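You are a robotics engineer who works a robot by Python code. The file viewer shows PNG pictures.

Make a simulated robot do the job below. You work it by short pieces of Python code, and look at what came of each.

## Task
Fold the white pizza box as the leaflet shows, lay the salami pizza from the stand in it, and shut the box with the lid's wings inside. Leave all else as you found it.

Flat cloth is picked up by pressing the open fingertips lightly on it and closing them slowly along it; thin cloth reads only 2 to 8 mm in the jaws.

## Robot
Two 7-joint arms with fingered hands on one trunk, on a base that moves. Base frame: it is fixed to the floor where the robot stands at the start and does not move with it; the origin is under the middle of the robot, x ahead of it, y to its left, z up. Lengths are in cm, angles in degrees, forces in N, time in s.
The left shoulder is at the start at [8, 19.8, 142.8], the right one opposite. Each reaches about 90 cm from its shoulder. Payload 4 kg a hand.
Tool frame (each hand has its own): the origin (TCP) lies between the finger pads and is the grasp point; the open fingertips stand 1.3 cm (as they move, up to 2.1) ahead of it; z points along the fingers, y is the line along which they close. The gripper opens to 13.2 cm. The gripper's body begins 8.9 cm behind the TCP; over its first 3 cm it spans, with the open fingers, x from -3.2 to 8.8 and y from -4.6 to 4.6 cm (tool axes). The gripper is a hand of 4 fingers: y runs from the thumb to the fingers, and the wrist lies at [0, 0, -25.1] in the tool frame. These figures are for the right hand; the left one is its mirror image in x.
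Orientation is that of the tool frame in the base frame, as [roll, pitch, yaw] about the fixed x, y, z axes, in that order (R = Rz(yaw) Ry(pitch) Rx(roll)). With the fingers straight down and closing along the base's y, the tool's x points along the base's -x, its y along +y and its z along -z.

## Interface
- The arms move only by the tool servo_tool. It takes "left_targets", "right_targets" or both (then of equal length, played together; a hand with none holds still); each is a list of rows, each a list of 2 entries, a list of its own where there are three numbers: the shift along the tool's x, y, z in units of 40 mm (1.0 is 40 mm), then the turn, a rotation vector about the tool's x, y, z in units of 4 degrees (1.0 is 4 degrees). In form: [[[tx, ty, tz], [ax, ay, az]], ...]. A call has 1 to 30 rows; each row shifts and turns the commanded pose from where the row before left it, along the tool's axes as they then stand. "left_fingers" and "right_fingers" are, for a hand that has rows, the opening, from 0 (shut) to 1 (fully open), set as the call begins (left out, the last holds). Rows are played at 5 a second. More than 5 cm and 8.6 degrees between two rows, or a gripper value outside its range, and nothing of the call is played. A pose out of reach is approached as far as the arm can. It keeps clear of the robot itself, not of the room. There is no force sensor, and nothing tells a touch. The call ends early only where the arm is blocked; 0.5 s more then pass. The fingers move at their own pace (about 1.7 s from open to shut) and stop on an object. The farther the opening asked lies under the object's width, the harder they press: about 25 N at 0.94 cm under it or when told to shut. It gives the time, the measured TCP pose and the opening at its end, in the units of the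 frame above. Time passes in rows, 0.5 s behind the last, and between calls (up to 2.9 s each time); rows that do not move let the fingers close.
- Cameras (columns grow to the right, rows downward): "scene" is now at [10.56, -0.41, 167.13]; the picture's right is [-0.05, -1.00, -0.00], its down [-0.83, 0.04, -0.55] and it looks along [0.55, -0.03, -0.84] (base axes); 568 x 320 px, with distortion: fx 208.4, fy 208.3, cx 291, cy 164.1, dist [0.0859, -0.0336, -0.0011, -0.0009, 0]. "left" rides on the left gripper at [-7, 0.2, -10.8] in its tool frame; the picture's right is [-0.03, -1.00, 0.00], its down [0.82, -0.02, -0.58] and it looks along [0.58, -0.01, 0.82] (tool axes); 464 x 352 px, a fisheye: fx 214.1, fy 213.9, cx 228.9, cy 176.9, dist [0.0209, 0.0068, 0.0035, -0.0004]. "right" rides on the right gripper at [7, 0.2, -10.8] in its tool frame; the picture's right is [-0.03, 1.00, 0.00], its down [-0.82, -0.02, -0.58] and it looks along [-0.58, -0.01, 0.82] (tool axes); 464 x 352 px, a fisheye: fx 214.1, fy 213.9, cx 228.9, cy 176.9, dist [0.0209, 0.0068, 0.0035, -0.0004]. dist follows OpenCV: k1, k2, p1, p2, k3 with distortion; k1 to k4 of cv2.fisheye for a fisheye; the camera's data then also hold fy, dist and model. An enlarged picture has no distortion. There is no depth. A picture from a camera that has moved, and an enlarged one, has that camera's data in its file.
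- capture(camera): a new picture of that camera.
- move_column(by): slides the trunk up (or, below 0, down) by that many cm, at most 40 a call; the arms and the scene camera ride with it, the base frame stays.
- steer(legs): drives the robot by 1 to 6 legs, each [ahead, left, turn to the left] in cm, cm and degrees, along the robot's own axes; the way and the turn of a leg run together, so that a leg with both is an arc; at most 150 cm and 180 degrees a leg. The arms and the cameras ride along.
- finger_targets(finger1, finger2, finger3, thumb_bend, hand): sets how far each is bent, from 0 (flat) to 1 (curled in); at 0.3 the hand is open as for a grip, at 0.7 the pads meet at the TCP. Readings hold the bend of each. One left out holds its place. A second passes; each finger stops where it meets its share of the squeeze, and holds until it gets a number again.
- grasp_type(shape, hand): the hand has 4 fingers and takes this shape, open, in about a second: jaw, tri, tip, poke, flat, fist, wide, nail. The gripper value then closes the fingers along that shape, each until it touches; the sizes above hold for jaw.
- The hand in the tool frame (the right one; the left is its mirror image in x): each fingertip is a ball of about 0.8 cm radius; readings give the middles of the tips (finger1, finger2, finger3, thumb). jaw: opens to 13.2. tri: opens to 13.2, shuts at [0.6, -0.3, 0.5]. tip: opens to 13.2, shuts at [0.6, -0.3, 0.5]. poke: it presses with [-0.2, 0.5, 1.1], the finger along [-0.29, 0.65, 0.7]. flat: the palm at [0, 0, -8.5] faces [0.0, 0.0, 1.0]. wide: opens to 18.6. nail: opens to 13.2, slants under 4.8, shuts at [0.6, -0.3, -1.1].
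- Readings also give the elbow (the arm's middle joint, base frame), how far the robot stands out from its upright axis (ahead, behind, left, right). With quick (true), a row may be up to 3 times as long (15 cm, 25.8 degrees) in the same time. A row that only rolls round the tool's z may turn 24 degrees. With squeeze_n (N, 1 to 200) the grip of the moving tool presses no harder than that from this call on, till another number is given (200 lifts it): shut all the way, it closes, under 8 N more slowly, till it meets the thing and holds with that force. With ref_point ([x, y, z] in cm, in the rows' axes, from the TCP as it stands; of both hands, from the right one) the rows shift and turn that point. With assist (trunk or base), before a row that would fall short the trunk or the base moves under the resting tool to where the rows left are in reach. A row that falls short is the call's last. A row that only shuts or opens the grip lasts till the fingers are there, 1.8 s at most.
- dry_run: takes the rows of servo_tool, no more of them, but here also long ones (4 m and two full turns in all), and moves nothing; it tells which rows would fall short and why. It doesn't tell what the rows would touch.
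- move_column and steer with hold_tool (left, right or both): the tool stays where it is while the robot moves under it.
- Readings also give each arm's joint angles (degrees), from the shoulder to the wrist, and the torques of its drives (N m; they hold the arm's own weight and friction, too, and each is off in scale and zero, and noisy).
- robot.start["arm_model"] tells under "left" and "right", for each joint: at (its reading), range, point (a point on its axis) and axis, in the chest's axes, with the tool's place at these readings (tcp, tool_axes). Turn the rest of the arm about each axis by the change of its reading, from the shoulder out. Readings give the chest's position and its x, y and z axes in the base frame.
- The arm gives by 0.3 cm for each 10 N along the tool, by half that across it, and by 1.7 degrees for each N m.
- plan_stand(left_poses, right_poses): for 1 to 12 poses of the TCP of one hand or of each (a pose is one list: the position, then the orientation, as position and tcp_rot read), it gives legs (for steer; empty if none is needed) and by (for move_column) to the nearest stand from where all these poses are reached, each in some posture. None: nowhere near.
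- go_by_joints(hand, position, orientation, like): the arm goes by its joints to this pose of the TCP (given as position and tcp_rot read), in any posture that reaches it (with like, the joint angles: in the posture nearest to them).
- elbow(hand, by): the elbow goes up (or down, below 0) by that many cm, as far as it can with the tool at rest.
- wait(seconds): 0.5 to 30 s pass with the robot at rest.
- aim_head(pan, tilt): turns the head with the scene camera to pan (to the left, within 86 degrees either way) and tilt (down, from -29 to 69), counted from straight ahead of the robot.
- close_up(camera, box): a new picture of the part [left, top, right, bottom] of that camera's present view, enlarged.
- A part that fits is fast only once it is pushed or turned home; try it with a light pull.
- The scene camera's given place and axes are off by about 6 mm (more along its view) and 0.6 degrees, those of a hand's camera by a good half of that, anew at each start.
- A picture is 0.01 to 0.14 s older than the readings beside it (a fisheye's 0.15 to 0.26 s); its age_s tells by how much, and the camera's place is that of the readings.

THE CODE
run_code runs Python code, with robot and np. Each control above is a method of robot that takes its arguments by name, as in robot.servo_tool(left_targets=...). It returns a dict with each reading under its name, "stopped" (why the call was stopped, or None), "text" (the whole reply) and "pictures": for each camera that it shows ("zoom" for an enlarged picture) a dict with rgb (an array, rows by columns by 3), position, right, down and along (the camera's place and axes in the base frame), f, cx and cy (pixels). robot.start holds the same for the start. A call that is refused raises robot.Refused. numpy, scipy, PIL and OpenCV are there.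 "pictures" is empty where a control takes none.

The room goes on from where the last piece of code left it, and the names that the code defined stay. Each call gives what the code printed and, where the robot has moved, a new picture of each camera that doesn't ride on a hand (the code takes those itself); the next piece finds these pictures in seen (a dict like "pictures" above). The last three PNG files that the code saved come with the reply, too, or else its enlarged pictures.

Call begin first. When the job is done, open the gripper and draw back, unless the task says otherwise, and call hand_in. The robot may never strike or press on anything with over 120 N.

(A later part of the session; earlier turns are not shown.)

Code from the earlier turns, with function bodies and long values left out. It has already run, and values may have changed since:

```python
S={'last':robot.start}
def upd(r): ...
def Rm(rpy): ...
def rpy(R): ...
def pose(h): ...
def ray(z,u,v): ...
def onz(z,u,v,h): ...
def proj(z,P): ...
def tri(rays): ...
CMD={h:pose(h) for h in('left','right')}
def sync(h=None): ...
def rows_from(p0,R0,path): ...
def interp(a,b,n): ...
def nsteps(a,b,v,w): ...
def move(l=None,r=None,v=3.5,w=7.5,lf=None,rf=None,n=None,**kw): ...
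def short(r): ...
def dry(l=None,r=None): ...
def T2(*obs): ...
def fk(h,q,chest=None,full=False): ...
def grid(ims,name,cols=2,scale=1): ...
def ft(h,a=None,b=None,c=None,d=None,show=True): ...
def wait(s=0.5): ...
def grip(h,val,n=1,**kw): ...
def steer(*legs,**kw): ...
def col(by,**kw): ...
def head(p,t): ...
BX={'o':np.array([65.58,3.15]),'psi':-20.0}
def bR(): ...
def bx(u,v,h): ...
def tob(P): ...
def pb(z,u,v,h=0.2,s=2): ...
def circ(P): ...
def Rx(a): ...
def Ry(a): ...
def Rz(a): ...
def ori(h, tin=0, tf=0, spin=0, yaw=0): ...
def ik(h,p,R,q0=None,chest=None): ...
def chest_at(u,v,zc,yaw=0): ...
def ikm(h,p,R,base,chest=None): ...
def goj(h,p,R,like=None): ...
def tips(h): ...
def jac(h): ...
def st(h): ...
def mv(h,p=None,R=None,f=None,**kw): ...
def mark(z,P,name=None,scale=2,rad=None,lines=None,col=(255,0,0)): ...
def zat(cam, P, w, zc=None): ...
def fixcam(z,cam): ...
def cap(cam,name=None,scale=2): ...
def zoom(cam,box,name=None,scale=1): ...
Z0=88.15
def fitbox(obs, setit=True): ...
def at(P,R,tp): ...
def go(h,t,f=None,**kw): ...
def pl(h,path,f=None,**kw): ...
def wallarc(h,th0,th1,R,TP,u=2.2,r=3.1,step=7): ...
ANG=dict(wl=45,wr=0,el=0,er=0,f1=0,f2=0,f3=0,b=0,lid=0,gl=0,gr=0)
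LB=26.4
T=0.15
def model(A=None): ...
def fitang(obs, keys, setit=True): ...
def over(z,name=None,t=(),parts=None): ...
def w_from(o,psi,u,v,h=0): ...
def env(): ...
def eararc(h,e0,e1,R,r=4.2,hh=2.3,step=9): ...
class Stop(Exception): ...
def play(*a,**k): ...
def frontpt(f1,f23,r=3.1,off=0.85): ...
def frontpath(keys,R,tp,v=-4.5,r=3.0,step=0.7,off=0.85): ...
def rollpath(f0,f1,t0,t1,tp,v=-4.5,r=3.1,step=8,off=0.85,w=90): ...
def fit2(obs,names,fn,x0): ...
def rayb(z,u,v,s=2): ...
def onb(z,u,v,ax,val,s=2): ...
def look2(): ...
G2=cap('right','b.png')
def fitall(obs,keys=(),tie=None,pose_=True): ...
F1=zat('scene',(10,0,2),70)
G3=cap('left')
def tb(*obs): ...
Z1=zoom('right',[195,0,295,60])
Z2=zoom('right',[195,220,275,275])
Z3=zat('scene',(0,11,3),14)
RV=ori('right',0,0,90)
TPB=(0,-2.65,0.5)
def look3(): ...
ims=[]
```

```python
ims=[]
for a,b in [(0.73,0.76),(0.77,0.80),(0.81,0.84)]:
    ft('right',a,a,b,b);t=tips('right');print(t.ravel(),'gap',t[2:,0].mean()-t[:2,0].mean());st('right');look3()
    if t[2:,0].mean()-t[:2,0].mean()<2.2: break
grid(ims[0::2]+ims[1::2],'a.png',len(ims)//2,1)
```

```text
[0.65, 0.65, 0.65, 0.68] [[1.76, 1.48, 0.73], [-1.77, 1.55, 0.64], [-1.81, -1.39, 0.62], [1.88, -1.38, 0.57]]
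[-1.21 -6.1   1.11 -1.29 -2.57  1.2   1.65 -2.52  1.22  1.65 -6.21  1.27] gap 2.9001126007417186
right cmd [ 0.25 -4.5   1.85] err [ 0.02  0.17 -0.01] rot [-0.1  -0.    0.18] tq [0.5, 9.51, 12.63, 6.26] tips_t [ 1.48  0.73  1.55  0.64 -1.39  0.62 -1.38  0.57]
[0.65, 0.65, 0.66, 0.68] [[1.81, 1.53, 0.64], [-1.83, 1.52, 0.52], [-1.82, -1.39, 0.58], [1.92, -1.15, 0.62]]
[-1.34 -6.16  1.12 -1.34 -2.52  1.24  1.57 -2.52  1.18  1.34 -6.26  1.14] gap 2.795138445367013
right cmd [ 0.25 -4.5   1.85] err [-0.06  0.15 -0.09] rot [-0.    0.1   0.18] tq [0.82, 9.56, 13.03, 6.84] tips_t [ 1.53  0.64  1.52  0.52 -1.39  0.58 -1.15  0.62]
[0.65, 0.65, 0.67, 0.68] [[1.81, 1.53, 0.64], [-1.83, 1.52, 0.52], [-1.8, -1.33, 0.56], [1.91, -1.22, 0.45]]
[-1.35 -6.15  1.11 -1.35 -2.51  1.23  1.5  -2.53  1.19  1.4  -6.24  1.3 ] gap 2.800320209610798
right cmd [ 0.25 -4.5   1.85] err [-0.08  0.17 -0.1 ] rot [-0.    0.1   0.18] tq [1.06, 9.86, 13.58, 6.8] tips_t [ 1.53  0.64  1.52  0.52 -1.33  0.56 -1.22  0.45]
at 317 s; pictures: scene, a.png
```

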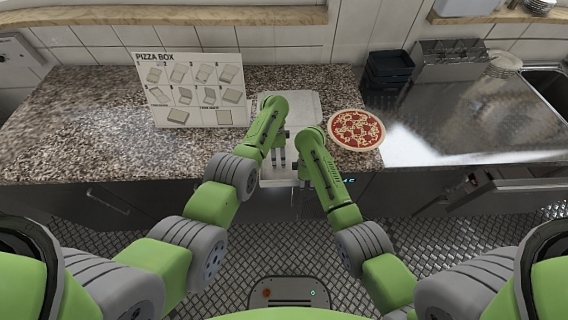

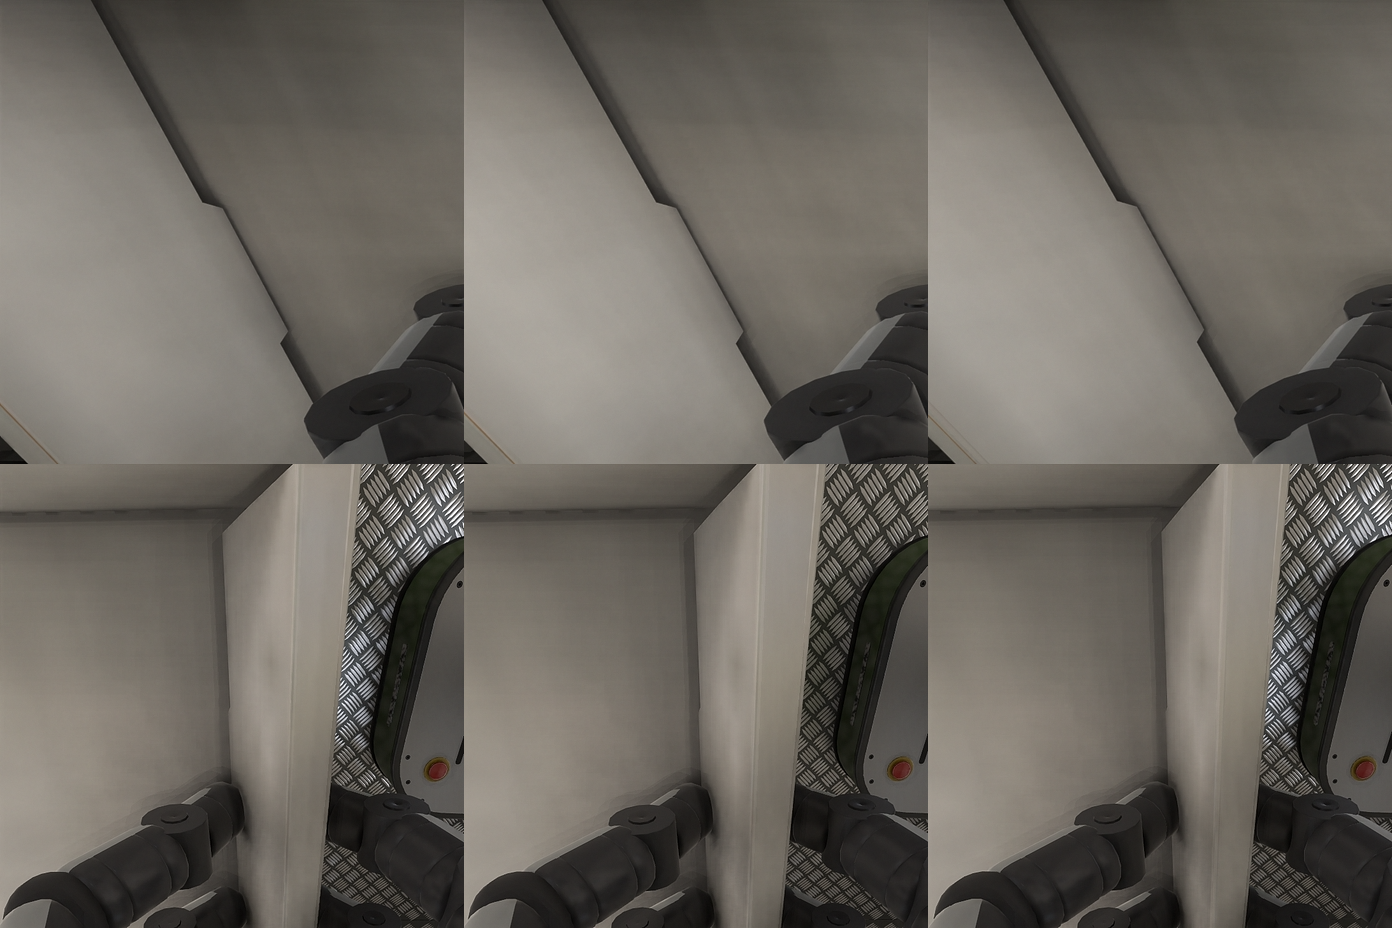

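```python
ims=[]
mv('right',(0.25,-4.5,1.9),n=1,squeeze_n=65)
for a,b in [(0.80,0.84),(0.82,0.86),(0.84,0.88)]:
    ft('right',a,a,b,b);wait(0.5);t=tips('right');print(t.ravel(),'gap',t[2:,0].mean()-t[:2,0].mean());st('right');look3()
    if t[2:,0].mean()-t[:2,0].mean()<2.2: break
grid(ims[0::2]+ims[1::2],'a.png',len(ims)//2,1)
```

```text
right at [51.98  1.76 89.88] rpy [ 179.9    0.  -106.7] err [-0.04  0.18 -0.17] [0.03 0.1  0.18] w 1.17 t 317.5
[0.66, 0.66, 0.67, 0.68] [[1.81, 1.53, 0.64], [-1.79, 1.38, 0.68], [-1.84, -1.2, 0.5], [1.88, -1.18, 0.47]]
[-1.52 -6.18  1.04 -1.38 -2.58  0.99  1.2  -2.52  1.17  1.19 -6.24  1.2 ] gap 2.6456132018417002
right cmd [ 0.25 -4.5   1.9 ] err [-0.24  0.14 -0.23] rot [-0.    0.2   0.18] tq [0.96, 11.17, 14.88, 8.36] tips_t [ 1.53  0.64  1.38  0.68 -1.2   0.5  -1.18  0.47]
[0.66, 0.66, 0.68, 0.68] [[1.81, 1.53, 0.64], [-1.79, 1.38, 0.68], [-1.79, -1.1, 0.51], [1.94, -0.98, 0.49]]
[-1.38 -6.26  1.04 -1.43 -2.58  0.97  1.06 -2.57  1.12  0.98 -6.25  1.23] gap 2.4209492772684627
right cmd [ 0.25 -4.5   1.9 ] err [-0.29  0.14 -0.26] rot [-0.    0.3   0.18] tq [1.13, 12.39, 15.51, 8.74] tips_t [ 1.35  0.61  1.38  0.68 -1.1   0.51 -1.01  0.4 ]
[0.66, 0.66, 0.69, 0.68] [[1.78, 1.38, 0.47], [-1.79, 1.38, 0.68], [-1.74, -1.08, 0.52], [1.9, -0.88, 0.42]]
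[-1.29 -6.07  1.11 -1.3  -2.5   0.9   1.16 -2.54  1.06  0.97 -6.18  1.16] gap 2.3606119328708077
right cmd [ 0.25 -4.5   1.9 ] err [-0.16  0.21 -0.32] rot [-0.    0.2   0.18] tq [1.7, 12.78, 16.27, 9.63] tips_t [ 1.38  0.47  1.38  0.68 -1.08  0.52 -0.88  0.42]
at 322 s; pictures: scene, a.png
```

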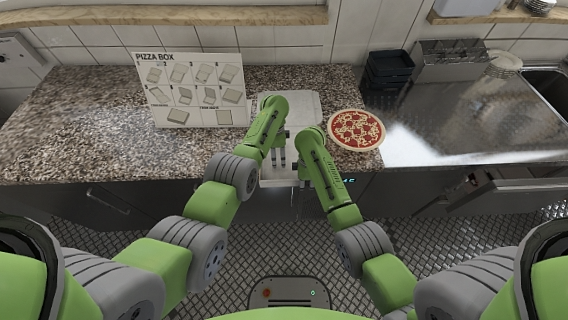

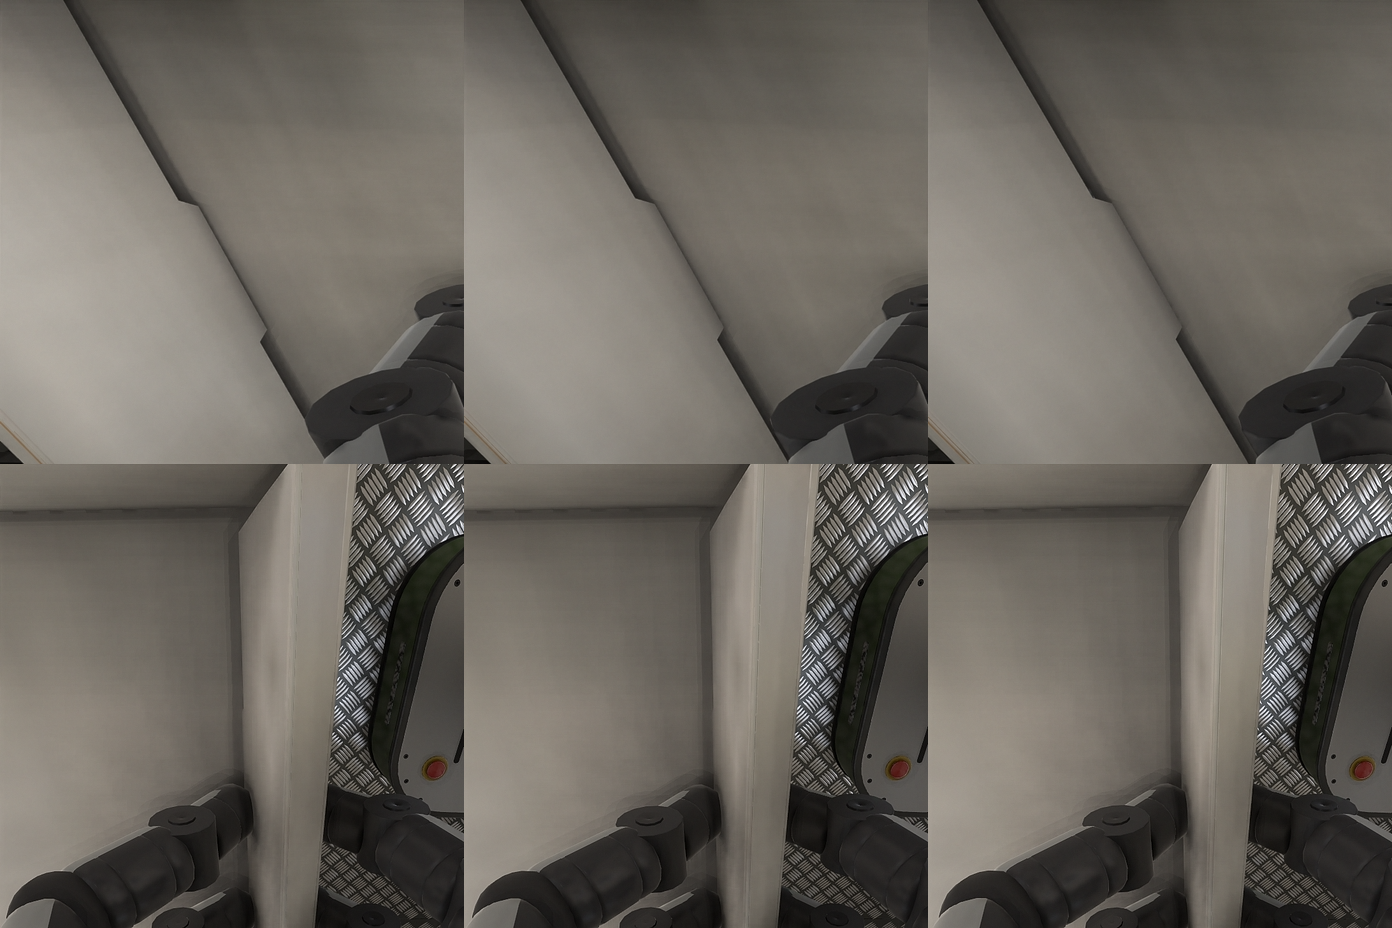

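```python
ims=[]
for k in range(3):
    ft('right',0.84,0.84,0.88,0.88,show=False);ft('right',0.85,0.85,0.89,0.89);wait(0.5);t=np.array(S['last']['right_fingertips']);print('gap',t[:2,1].mean()-t[2:,1].mean());st('right');look3()
grid(ims[0::2]+ims[1::2],'a.png',len(ims)//2,1)
```

```text
[0.67, 0.67, 0.71, 0.69] [[1.78, 1.38, 0.47], [-1.8, 1.27, 0.55], [-1.81, -0.74, 0.48], [1.85, -0.53, 0.37]]
gap 1.96
right cmd [ 0.25 -4.5   1.9 ] err [-0.3   0.14 -0.15] rot [-0.    0.2   0.18] tq [1.45, 14.43, 17.84, 10.49] tips_t [ 1.38  0.47  1.27  0.55 -0.74  0.48 -0.53  0.37]
[0.66, 0.67, 0.71, 0.69] [[1.78, 1.38, 0.47], [-1.8, 1.27, 0.55], [-1.75, -0.67, 0.23], [1.85, -0.53, 0.37]]
gap 2.005
right cmd [ 0.25 -4.5   1.9 ] err [-0.3   0.14 -0.15] rot [-0.    0.2   0.18] tq [1.49, 14.0, 17.92, 11.09] tips_t [ 1.38  0.47  1.43  0.61 -0.67  0.23 -0.53  0.37]
[0.66, 0.66, 0.71, 0.69] [[1.88, 1.45, 0.6], [-1.83, 1.43, 0.61], [-1.75, -0.67, 0.23], [1.85, -0.53, 0.37]]
gap 2.04
right cmd [ 0.25 -4.5   1.9 ] err [-0.31  0.14 -0.14] rot [-0.1   0.2   0.18] tq [1.49, 13.97, 18.29, 10.86] tips_t [ 1.45  0.6   1.43  0.61 -0.67  0.23 -0.53  0.37]
at 331 s; pictures: scene, a.png
```

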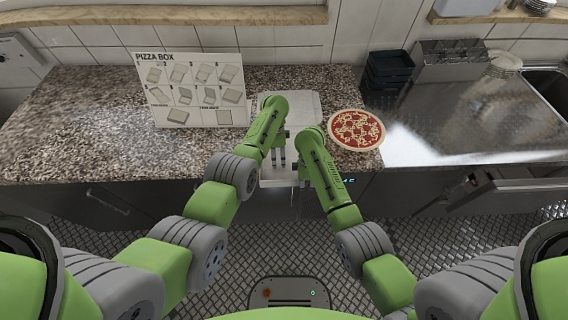

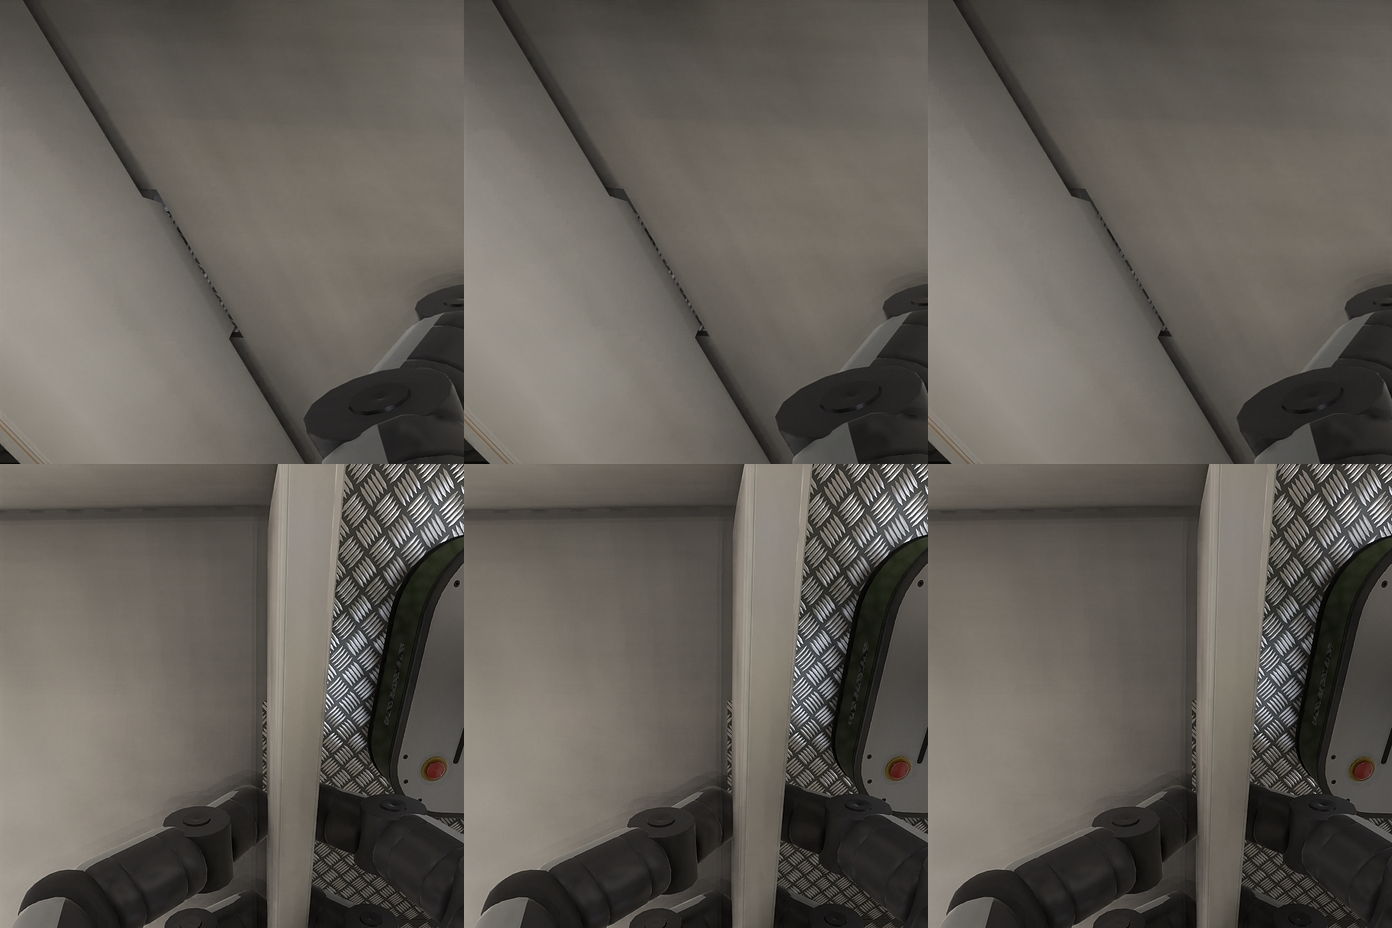

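```python
ims=[]
mv('right',(0.1,-4.5,1.4),n=3);st('right');look3()
ft('right',0.68,0.68,0.72,0.72);st('right');look3()
ft('right',0.64,0.64,0.66,0.66)
ft('right',0.58,0.58,0.58,0.58);look3()
grid(ims[0::2]+ims[1::2],'a.png',len(ims)//2,1)
```

```text
right at [51.79  1.81 89.71] rpy [-180.     0.  -106.7] err [-0.09  0.19  0.16] [-0.   -0.    0.18] w 0.49 t 331.8
right cmd [ 0.1 -4.5  1.4] err [-0.14  0.15  0.16] rot [ 0.   -0.    0.18] tq [1.23, 9.82, 13.02, 6.62] tips_t [ 1.45  0.49  1.43  0.61 -0.67  0.23 -0.53  0.37]
[0.66, 0.67, 0.7, 0.69] [[1.8, 1.45, 0.49], [-1.76, 1.34, 0.61], [-1.81, -0.8, 0.51], [1.89, -0.7, 0.48]]
right cmd [ 0.1 -4.5  1.4] err [-0.14  0.1   0.22] rot [-0.1   0.   -0.02] tq [1.54, 10.64, 13.49, 7.59] tips_t [ 1.45  0.49  1.34  0.61 -0.8   0.51 -0.7   0.48]
[0.64, 0.64, 0.66, 0.67] [[1.85, 1.77, 0.54], [-1.87, 1.66, 0.43], [-1.75, -1.43, 0.6], [1.75, -1.28, 0.51]]
[0.57, 0.57, 0.57, 0.56] [[1.7, 2.93, 0.48], [-1.8, 2.87, 0.55], [-1.75, -2.92, 0.47], [1.87, -3.05, 0.41]]
at 336 s; pictures: scene, a.png
```

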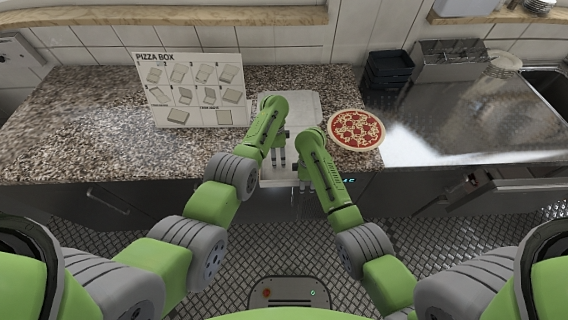

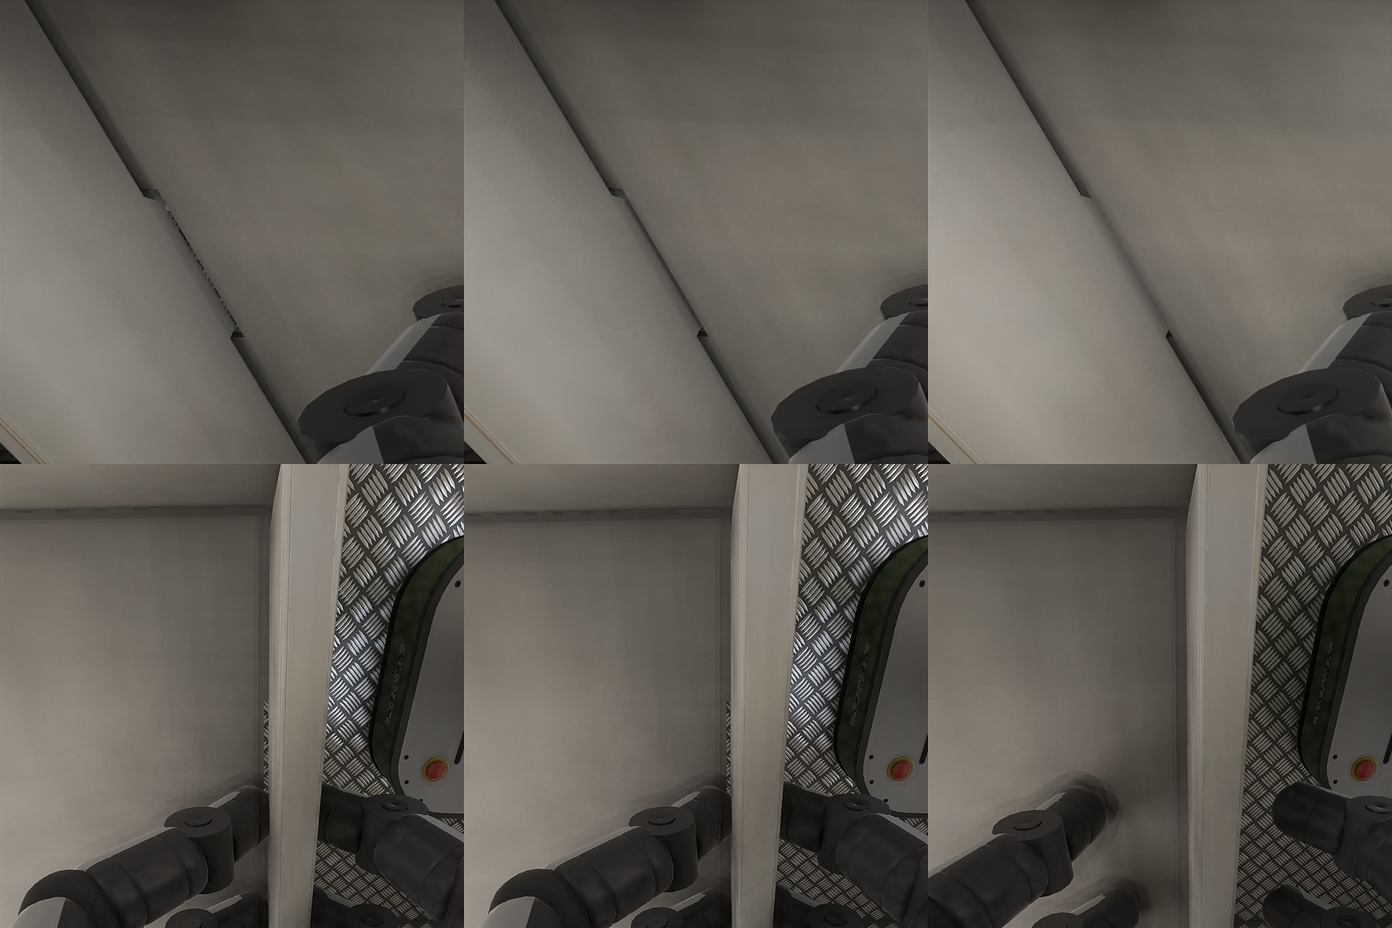

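```python
mv('right',(0,-4.5,9),v=2,squeeze_n=25)
mv('left',(14,5.5,10),v=2)
upd(robot.grasp_type(shape='jaw',hand='right'))
move(l=(bx(4,22,12),ori('left',10,0,90)),r=(bx(2,-22,13),ori('right',10,0,90)),lf=0.6,rf=0.6)
ANG.update(f1=90,f2=90,f3=90,wl=90,wr=90)
F1=zat('scene',(24,0,2),100);over(F1,'a.png')
F2=zat('scene',(10,0,2),62);mark(F2,None,'b.png')
G=cap('left','c.png')
```

```text
right at [51.66  1.88 96.94] rpy [ 179.8   -0.1 -106.9] err [-0.12  0.23 -0.21] [-0.04  0.22 -0.02] w 4.4 t 337.8
left at [68.2   7.17 98.79] rpy [ 179.9   -0.2 -105.3] err [0.11 0.02 0.64] [-0.17  0.15 -0.11] w 10.54 t 339.5
left at [ 63.57  25.83 101.03] rpy [ 179.9  -10.6 -107. ] err [ 0.26 -0.02  0.88] [-0.55  0.27 -0.13] w 7.93 t 343.0
right at [ 48.24 -15.55 100.99] rpy [-180.    10.  -106.8] err [-0.38  0.13 -0.16] [-0.   -0.    0.08] w 7.86 t 343.0
at 343 s; pictures: scene, a.png, b.png, c.png
```

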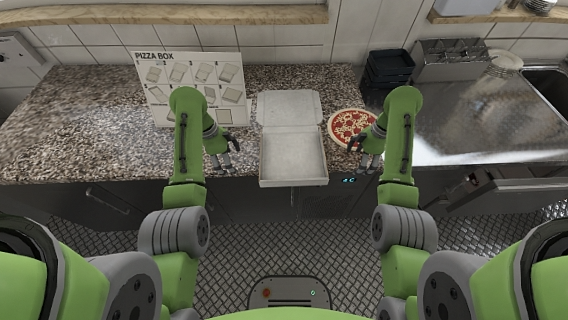

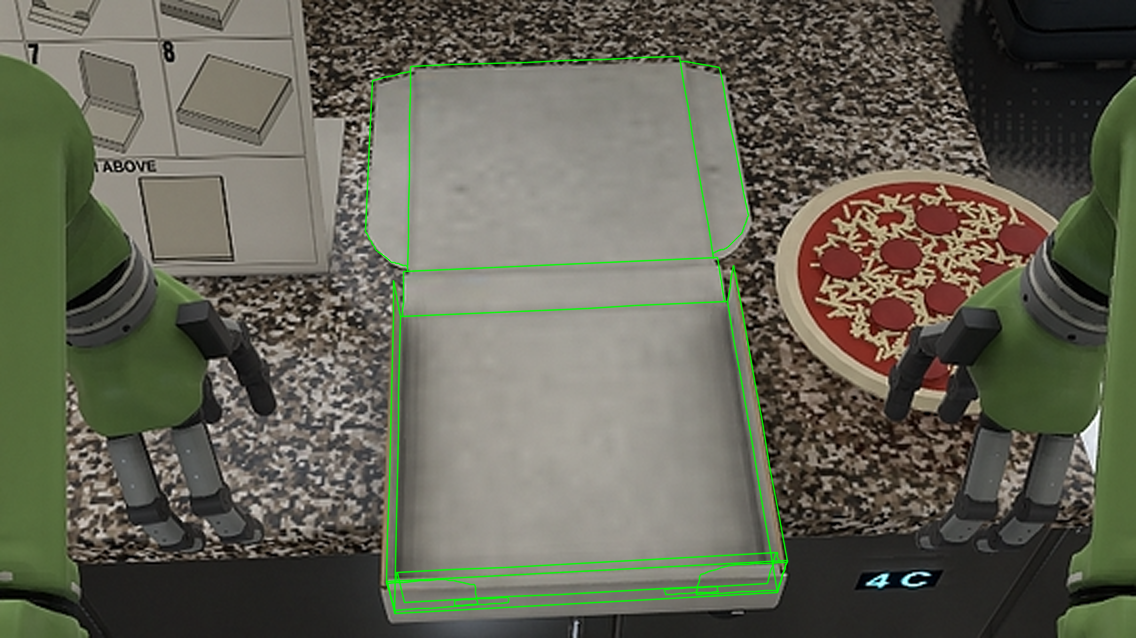

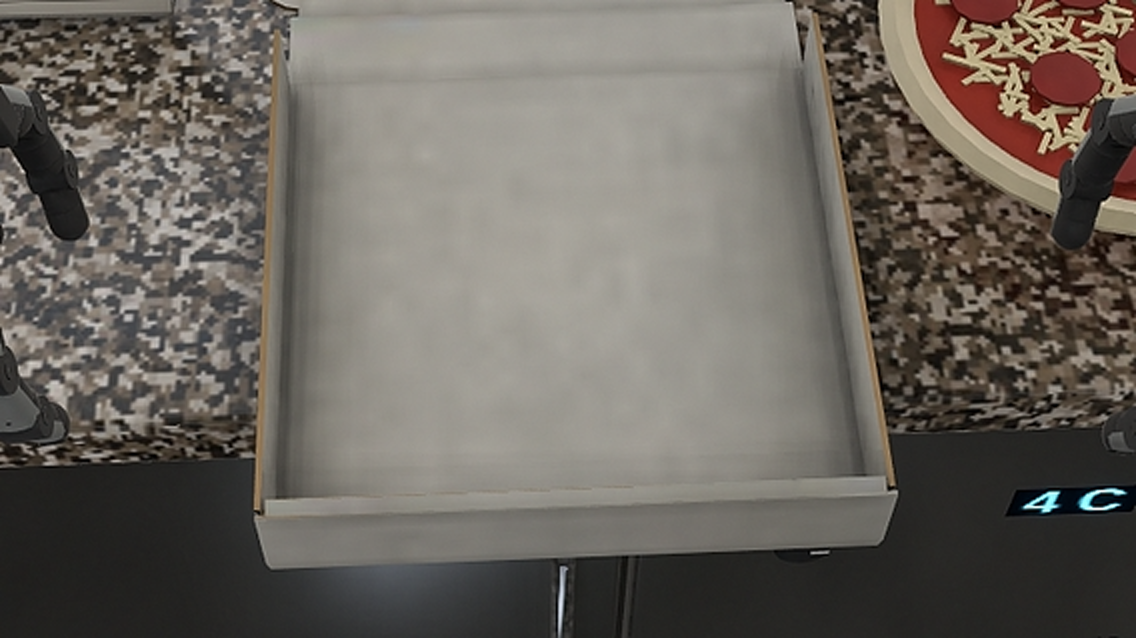

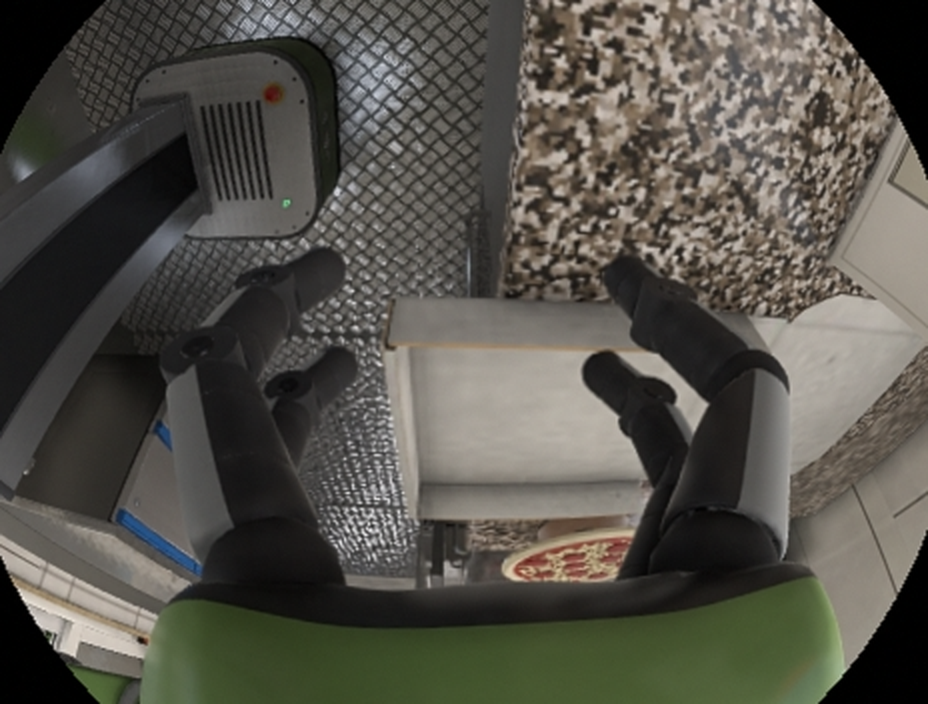

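```python
sync()
fitall([(F2,258,512,'wl',1),(F2,278,33,'wl',2),(F2,890,487,'wr',1),(F2,816,13,'wr',2),(F2,291,17,'b',1),(F2,794,2,'b',2),(F1,411,72,'lid',1),(F1,681,62,'lid',2),(F2,256,517,'f1',1),(F2,897,491,'f1',2)],['wl','wr','f1'])
env()
def lidpt(th,r,off): 
    t=np.radians(th);return LB+r*np.cos(t)+off*np.sin(t),T+r*np.sin(t)-off*np.cos(t)
TPH=(0,-5.0,0.5)
for cu,cv,zc in [(-29,-2,136),(-29,-2,130),(-29,-8,133),(-26,-5,133)]:
    ch=chest_at(cu,cv,zc);s=f'{cu} {cv} {zc}'
    for P,R in [((38,-14,0.9),ori('right',45,0,0)),((38,-18,0.9),ori('right',45,0,0)),((27,-14,12),ori('right',50,45,0))]:
        q,e=ik('right',*at(P,R,TPH),q0=[0,20,40,30,60,-110,-60],chest=ch);s+=f' | {e:.1f} {np.round(q).astype(int)}'
    q,e=ik('left',bx(11,-13.15,3.5),ori('left',10,0,0),q0=[-20,0,60,40,40,-110,-30],chest=ch);s+=f' || {e:.1f} {np.round(q).astype(int)}'
    print(s)
```

```text
shift [-0.63  0.25] turn -0.48 {'o': array([52.56,  6.38]), 'psi': np.float64(-17.361934701040976)} {'wl': 91.9, 'wr': 90.7, 'f1': 87.4} res [0.18 0.08 0.13 0.13 0.13 0.26 0.26 0.16 0.06 0.07]
edge [array([ 6.78, 20.06,  0.  ]), array([  6.38, -17.64,   0.  ])] pizza [ 24.39 -28.3    5.  ] leaf [array([31.77, 19.04,  0.  ]), array([47.56, 18.85, 26.4 ])] chest [-47.15   3.83  49.56]
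-29 -2 136 | 0.0 [   7   64   -8   18   76 -101  -75] | 0.4 [  10   67  -12   19   76 -103  -77] | 0.0 [  6 -30  49  94  64 -77 -53] || 0.0 [ -40  -17   74   45   47 -117  -10]
-29 -2 130 | 0.0 [   7   47   23   16   81 -112  -61] | 0.0 [  10   51   18   15   82 -115  -63] | 0.0 [  6 -28  55  97  65 -87 -42] || 0.0 [ -40  -18   85   41   52 -126   -4]
-29 -8 133 | 0.0 [   1   49   16   18   77 -103  -63] | 0.0 [   5   50   15   17   79 -106  -65] | 0.0 [ -6 -28  51  96  52 -75 -41] || 0.0 [ -33  -28   83   51   52 -125  -12]
-26 -5 133 | 0.0 [   4   33   34   21   81 -111  -59] | 0.0 [   8   35   33   19   82 -114  -60] | 0.0 [  0 -34  49 104  58 -79 -44] || 0.0 [ -39  -30   84   53   51 -124   -6]
at 343 s; pictures: none, as the robot has not moved
```

```python
def stand(u,v,yaw=0,**kw):
    x,y,hd=S['last']['robot x, y, heading'];T_=bx(u,v,0);dy=BX['psi']+yaw-hd
    d=Rz(hd+dy).T@np.array([T_[0]-x,T_[1]-y,0]);legs=([[0,0,dy]] if abs(dy)>0.7 else [])+[[d[0],d[1],0]]
    r=steer(*legs,**kw);x,y,hd=r['robot x, y, heading'];print('stand',tob([x,y,Z0])[:2],hd-BX['psi']);return r
move(l=(bx(0,14,18),ori('left',10,0,0)),r=(bx(2,-18,19),ori('right',20,0,0)),lf=0.25,rf=0.45)
stand(-28,-6)
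col(133-S['last']['chest position'][2])
head(0,66)
print(tob(CMD['left'][0]),tob(CMD['right'][0]),S['last']['left_joint angles'],S['last']['right_joint angles'])
```

```text
left at [ 56.64  19.75 106.  ] rpy [170.5  -0.1 -17.1] err [-0.1   0.01 -0.15] [ 0.45 -0.24  0.26] w 3.43 t 346.1
right at [ 49.2  -11.39 107.34] rpy [160.1  -0.3 162.3] err [0.1  0.   0.19] [-0.    0.32 -0.34] w 5.85 t 346.1
base [23.85, 8.62, -17.1] None []
stand [-28.07  -6.43] 0.2619347010409747
chest [24.08, 8.63, 133.09] None
[18.54  6.56 13.87] [ 22.63 -25.08  15.3 ] [-4.3, -25.9, 96.1, 48.1, 79.3, -158.0, -9.0] [10.5, -10.4, 95.9, 26.9, 87.8, -155.1, -28.1]
at 351 s; pictures: scene
```

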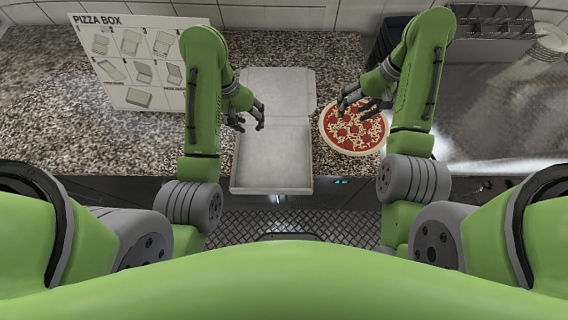

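```python
head(0,60)
RK=ori('right',45,0,0)
move(l=(bx(18,2,9),ori('left',10,0,0)),r=at((34,-22,10),ori('right',30,0,0),TPH),rf=0.64)
go('right',at((39.5,-19.5,7),RK,TPH))
mv('left',(11,-13.15,7.5),ori('left',8,0,0),f=0.22)
print(tips('left'),tips('right'))
G1=cap('left');over(G1,'a.png',t=['left'],parts=['wr','f1','base'])
G2=cap('right');over(G2,'b.png',t=['right'],parts=['wr','gr','lid','b'])
```

```text
left at [70.37  2.87 97.08] rpy [170.2   0.  -17.3] err [ 0.03 -0.05 -0.07] [ 0.19 -0.06  0.06] w 3.43 t 354.1
right at [ 79.62 -20.92 100.74] rpy [150.3   0.1 162.6] err [-0.04 -0.05 -0.34] [-0.32 -0.01 -0.04] w 8.46 t 354.1
right at [ 85.32 -21.21  98.76] rpy [134.8  -0.1 162.6] err [-0.07 -0.23 -0.28] [ 0.22  0.04 -0.04] w 8.46 t 355.1
left at [59.36 -9.61 95.53] rpy [171.8   0.  -17.1] err [ 0.23 -0.16 -0.12] [-0.19  0.06  0.26] w 2.94 t 356.6
[[  9.47 -15.54   7.16]
 [ 13.05 -15.67   7.2 ]
 [ 13.   -11.19   6.54]
 [  9.4  -11.2    6.57]] [[ 37.82 -12.74  13.69]
 [ 41.46 -12.68  13.76]
 [ 41.48 -19.73   6.72]
 [ 37.76 -19.73   6.58]]
at 357 s; pictures: scene, a.png, b.png
```

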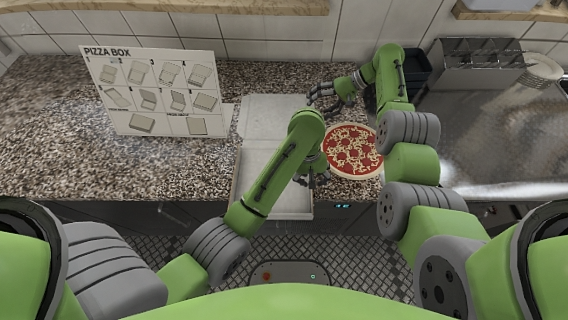

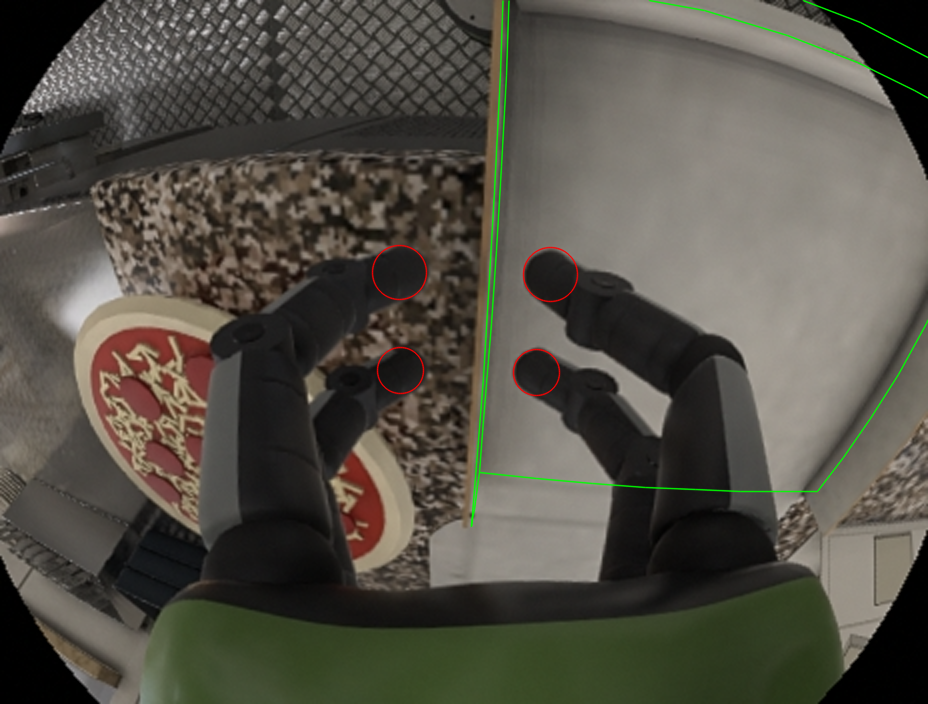

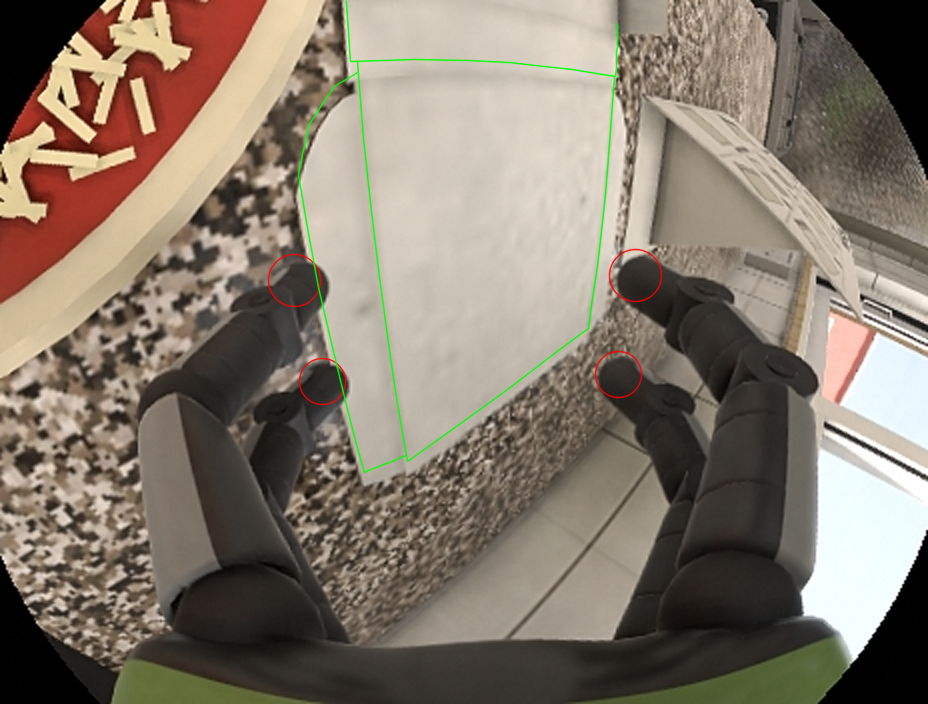

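```python
print('cam',tob(G2['position']))
mv('left',(11,-13.15,3.2),v=1.5)
grip('left',0,squeeze_n=25)
mv('left',(11,-13.1,5.9),v=0.7)
go('right',at((39.5,-18.6,3),RK,TPH),v=1.5)
go('right',at((39.5,-18.3,1.35),RK,TPH),v=1);st('right')
G2=cap('right','b.png');G1=cap('left','a.png');print(tips('right'),tob(G2['position']))
```

```text
cam [ 32.8  -23.97  17.82]
left at [59.24 -9.52 91.37] rpy [171.8   0.1 -17.1] err [ 0.11 -0.07  0.02] [-0.16  0.15  0.26] w 2.98 t 357.7
left w 0.0 [0.7, 0.7, 0.71, 0.7] [[-1.72, 0.78, 0.69], [1.87, 0.79, 0.5], [1.78, -0.58, 0.46], [-1.79, -0.62, 0.54]]
left at [59.14 -9.45 94.06] rpy [171.7   0.  -17.1] err [-0.01 -0.05  0.01] [-0.29  0.09  0.26] w 0.0 t 360.4
right at [ 85.75 -20.35  94.83] rpy [134.9   0.1 162.5] err [ 0.09 -0.23 -0.21] [ 0.07 -0.13 -0.14] w 8.46 t 361.5
right at [ 85.93 -20.03  93.21] rpy [134.9   0.1 162.5] err [ 0.18 -0.2  -0.18] [ 0.07 -0.13 -0.14] w 8.46 t 362.4
right cmd [ 39.5  -15.12   5.24] err [ 0.23 -0.13 -0.18] rot [ 0.1  -0.1  -0.14] tq [0.87, 21.82, 15.24, 7.99] tips_t [ 4.95  0.56  5.05  0.56 -4.92  0.54 -5.02  0.62]
[[ 37.89 -11.36   8.17]
 [ 41.53 -11.29   8.24]
 [ 41.55 -18.35   1.2 ]
 [ 37.83 -18.35   1.06]] [ 32.8  -22.67  12.49]
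at 362 s; pictures: scene, b.png, a.png
```

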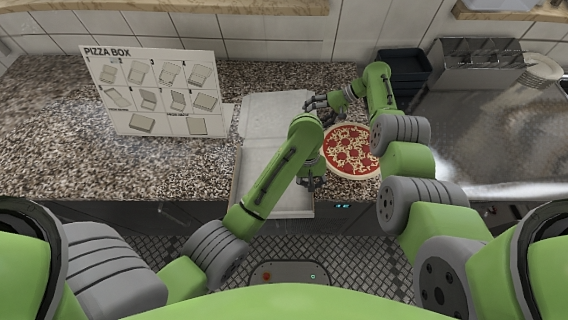

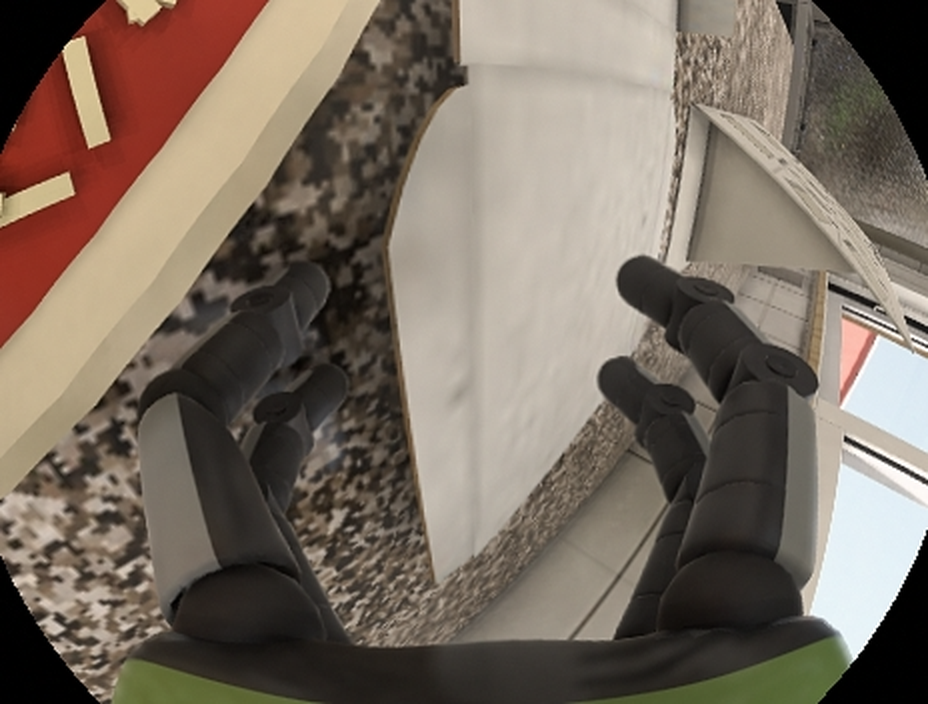

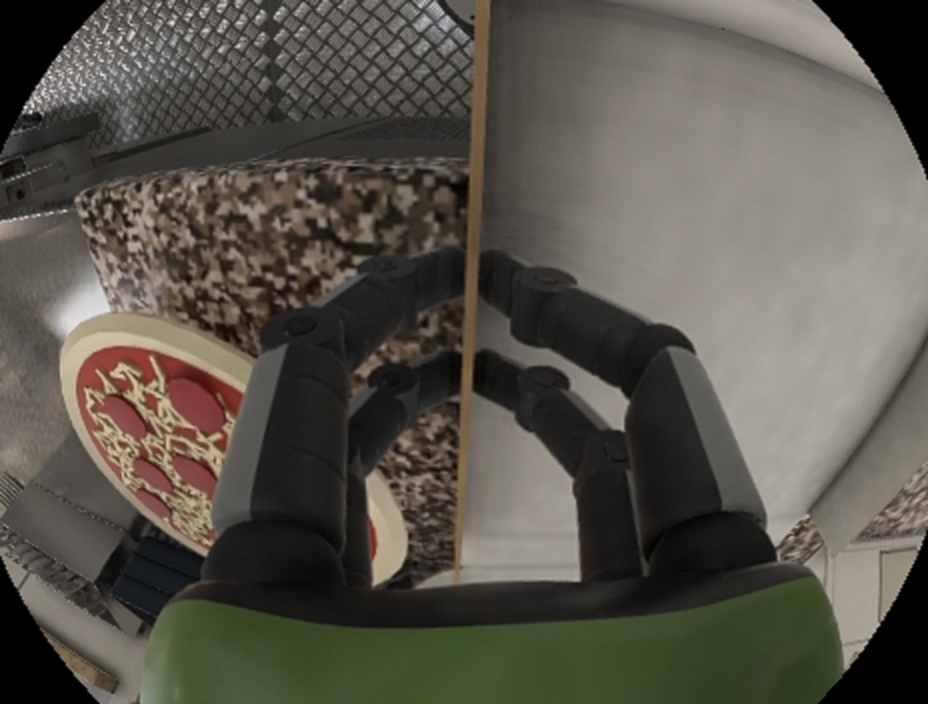

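```python
print(onb(G2,387,245,1,-16.1),onb(G2,410,440,1,-16.1),onb(G2,437,583,1,-16.1))
if onb(G2,410,440,1,-16.1)[2]>2.1:
    go('right',at((39.5,-13.6,1.3),RK,TPH),v=0.8);st('right')
    G2=cap('right','b.png')
```

```text
[ 37.05 -16.1    2.83] [ 45.1  -16.1    2.67] [ 58.04 -16.1    2.98]
right at [ 87.3  -15.54  93.14] rpy [134.9   0.1 162.5] err [ 0.15 -0.19 -0.2 ] [ 0.07 -0.13 -0.14] w 8.49 t 364.1
right cmd [ 39.5  -10.42   5.19] err [ 0.2  -0.14 -0.2 ] rot [ 0.1  -0.1  -0.14] tq [0.2, 21.78, 15.63, 8.39] tips_t [ 4.95  0.56  5.05  0.56 -4.92  0.54 -5.05  0.63]
at 364 s; pictures: scene, b.png
```

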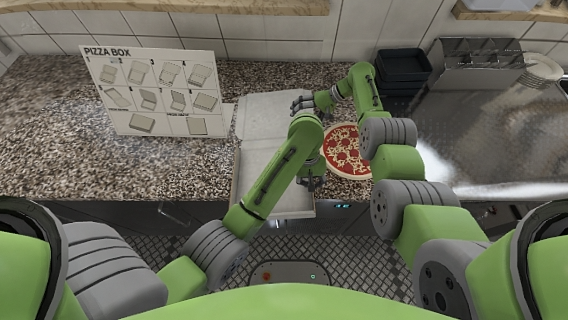

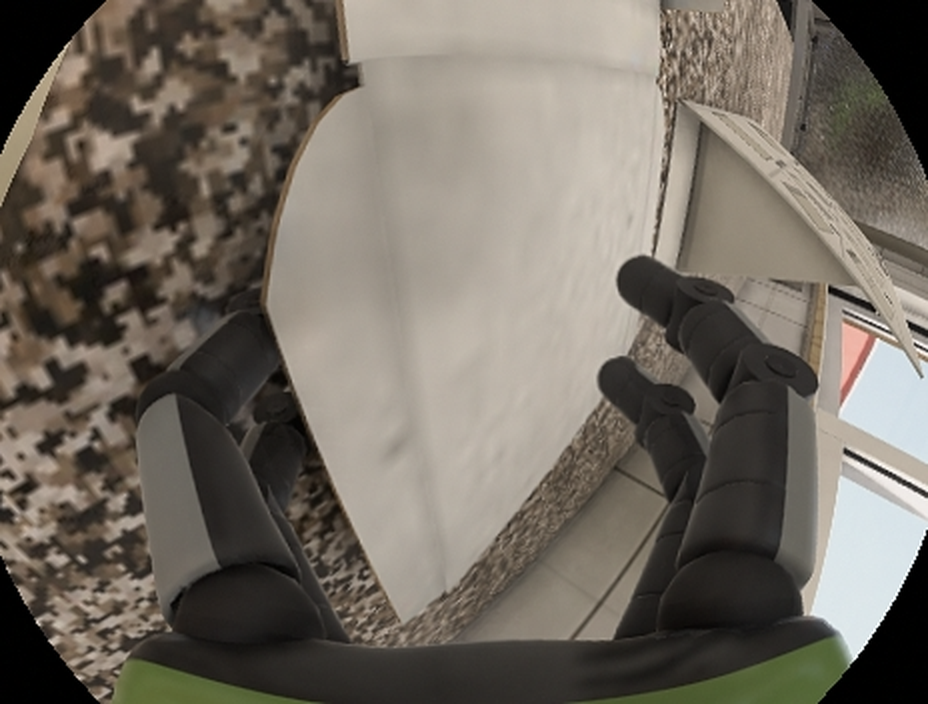

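```python
def lidhook(th,phi,r=13.1,off=1.5,v=-13.6,tin=45):
    u,h=lidpt(th,r,off);R=bR()@Ry(-phi)@bR().T@ori('right',tin,0,0)
    return at((u,v,h),R,TPH)
move(l=(bx(11,-13.15,3.15),None),r=lidhook(13,5),n=5);st('left')
P=[lidhook(t,min(45,5+(t-13)*1.1),off=1.5+max(0,t-50)*0.028) for t in np.arange(17,46,4)]
pl('right',P);st('left');G1=cap('right')
P=[lidhook(t,min(45,5+(t-13)*1.1),off=1.5+max(0,t-50)*0.028) for t in np.arange(49,78,4)]
pl('right',P);st('left');G2=cap('right');grid([G1,G2],'a.png',2,1.5)
ANG.update(b=70,lid=5);F1=zat('scene',(26,0,8),90);over(F1,'b.png');
```

```text
left at [59.36 -9.49 91.48] rpy [172.   -0.7 -17.1] err [ 0.23 -0.04  0.18] [-0.21 -0.67  0.26] w 0.0 t 365.5
right at [ 86.92 -15.45  93.52] rpy [134.9   5.  162.7] err [ 0.09 -0.2  -0.14] [ 0.1  -0.03  0.07] w 8.51 t 365.5
left cmd [ 11.   -13.15   3.15] err [0.23 0.03 0.18] rot [ 0.   -0.7   0.26] tq [-0.96, 7.81, 11.96, 6.67] tips_t [ 0.8   0.47  0.68  0.34 -0.57  0.35 -0.46  0.47]
right at [ 82.04 -13.99  99.24] rpy [135.4  40.5 162.8] err [-0.07 -0.22 -0.23] [-0.38 -0.2  -0.1 ] w 8.54 t 367.5
left cmd [ 11.   -13.15   3.15] err [-0.04  0.02  0.03] rot [ 0.   -0.4   0.36] tq [-0.34, 9.15, 12.65, 6.81] tips_t [ 0.8   0.47  0.68  0.34 -0.57  0.35 -0.46  0.47]
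right at [ 76.99 -12.2  103.06] rpy [135.1  45.3 162.8] err [ 0.06 -0.05 -0.25] [-0.16 -0.27  0.09] w 8.53 t 369.7
left cmd [ 11.   -13.15   3.15] err [0.11 0.01 0.04] rot [ 0.1  -0.5   0.26] tq [-0.28, 7.77, 12.1, 6.28] tips_t [ 0.8   0.47  0.68  0.34 -0.59  0.36 -0.46  0.47]
at 370 s; pictures: scene, a.png, b.png
```

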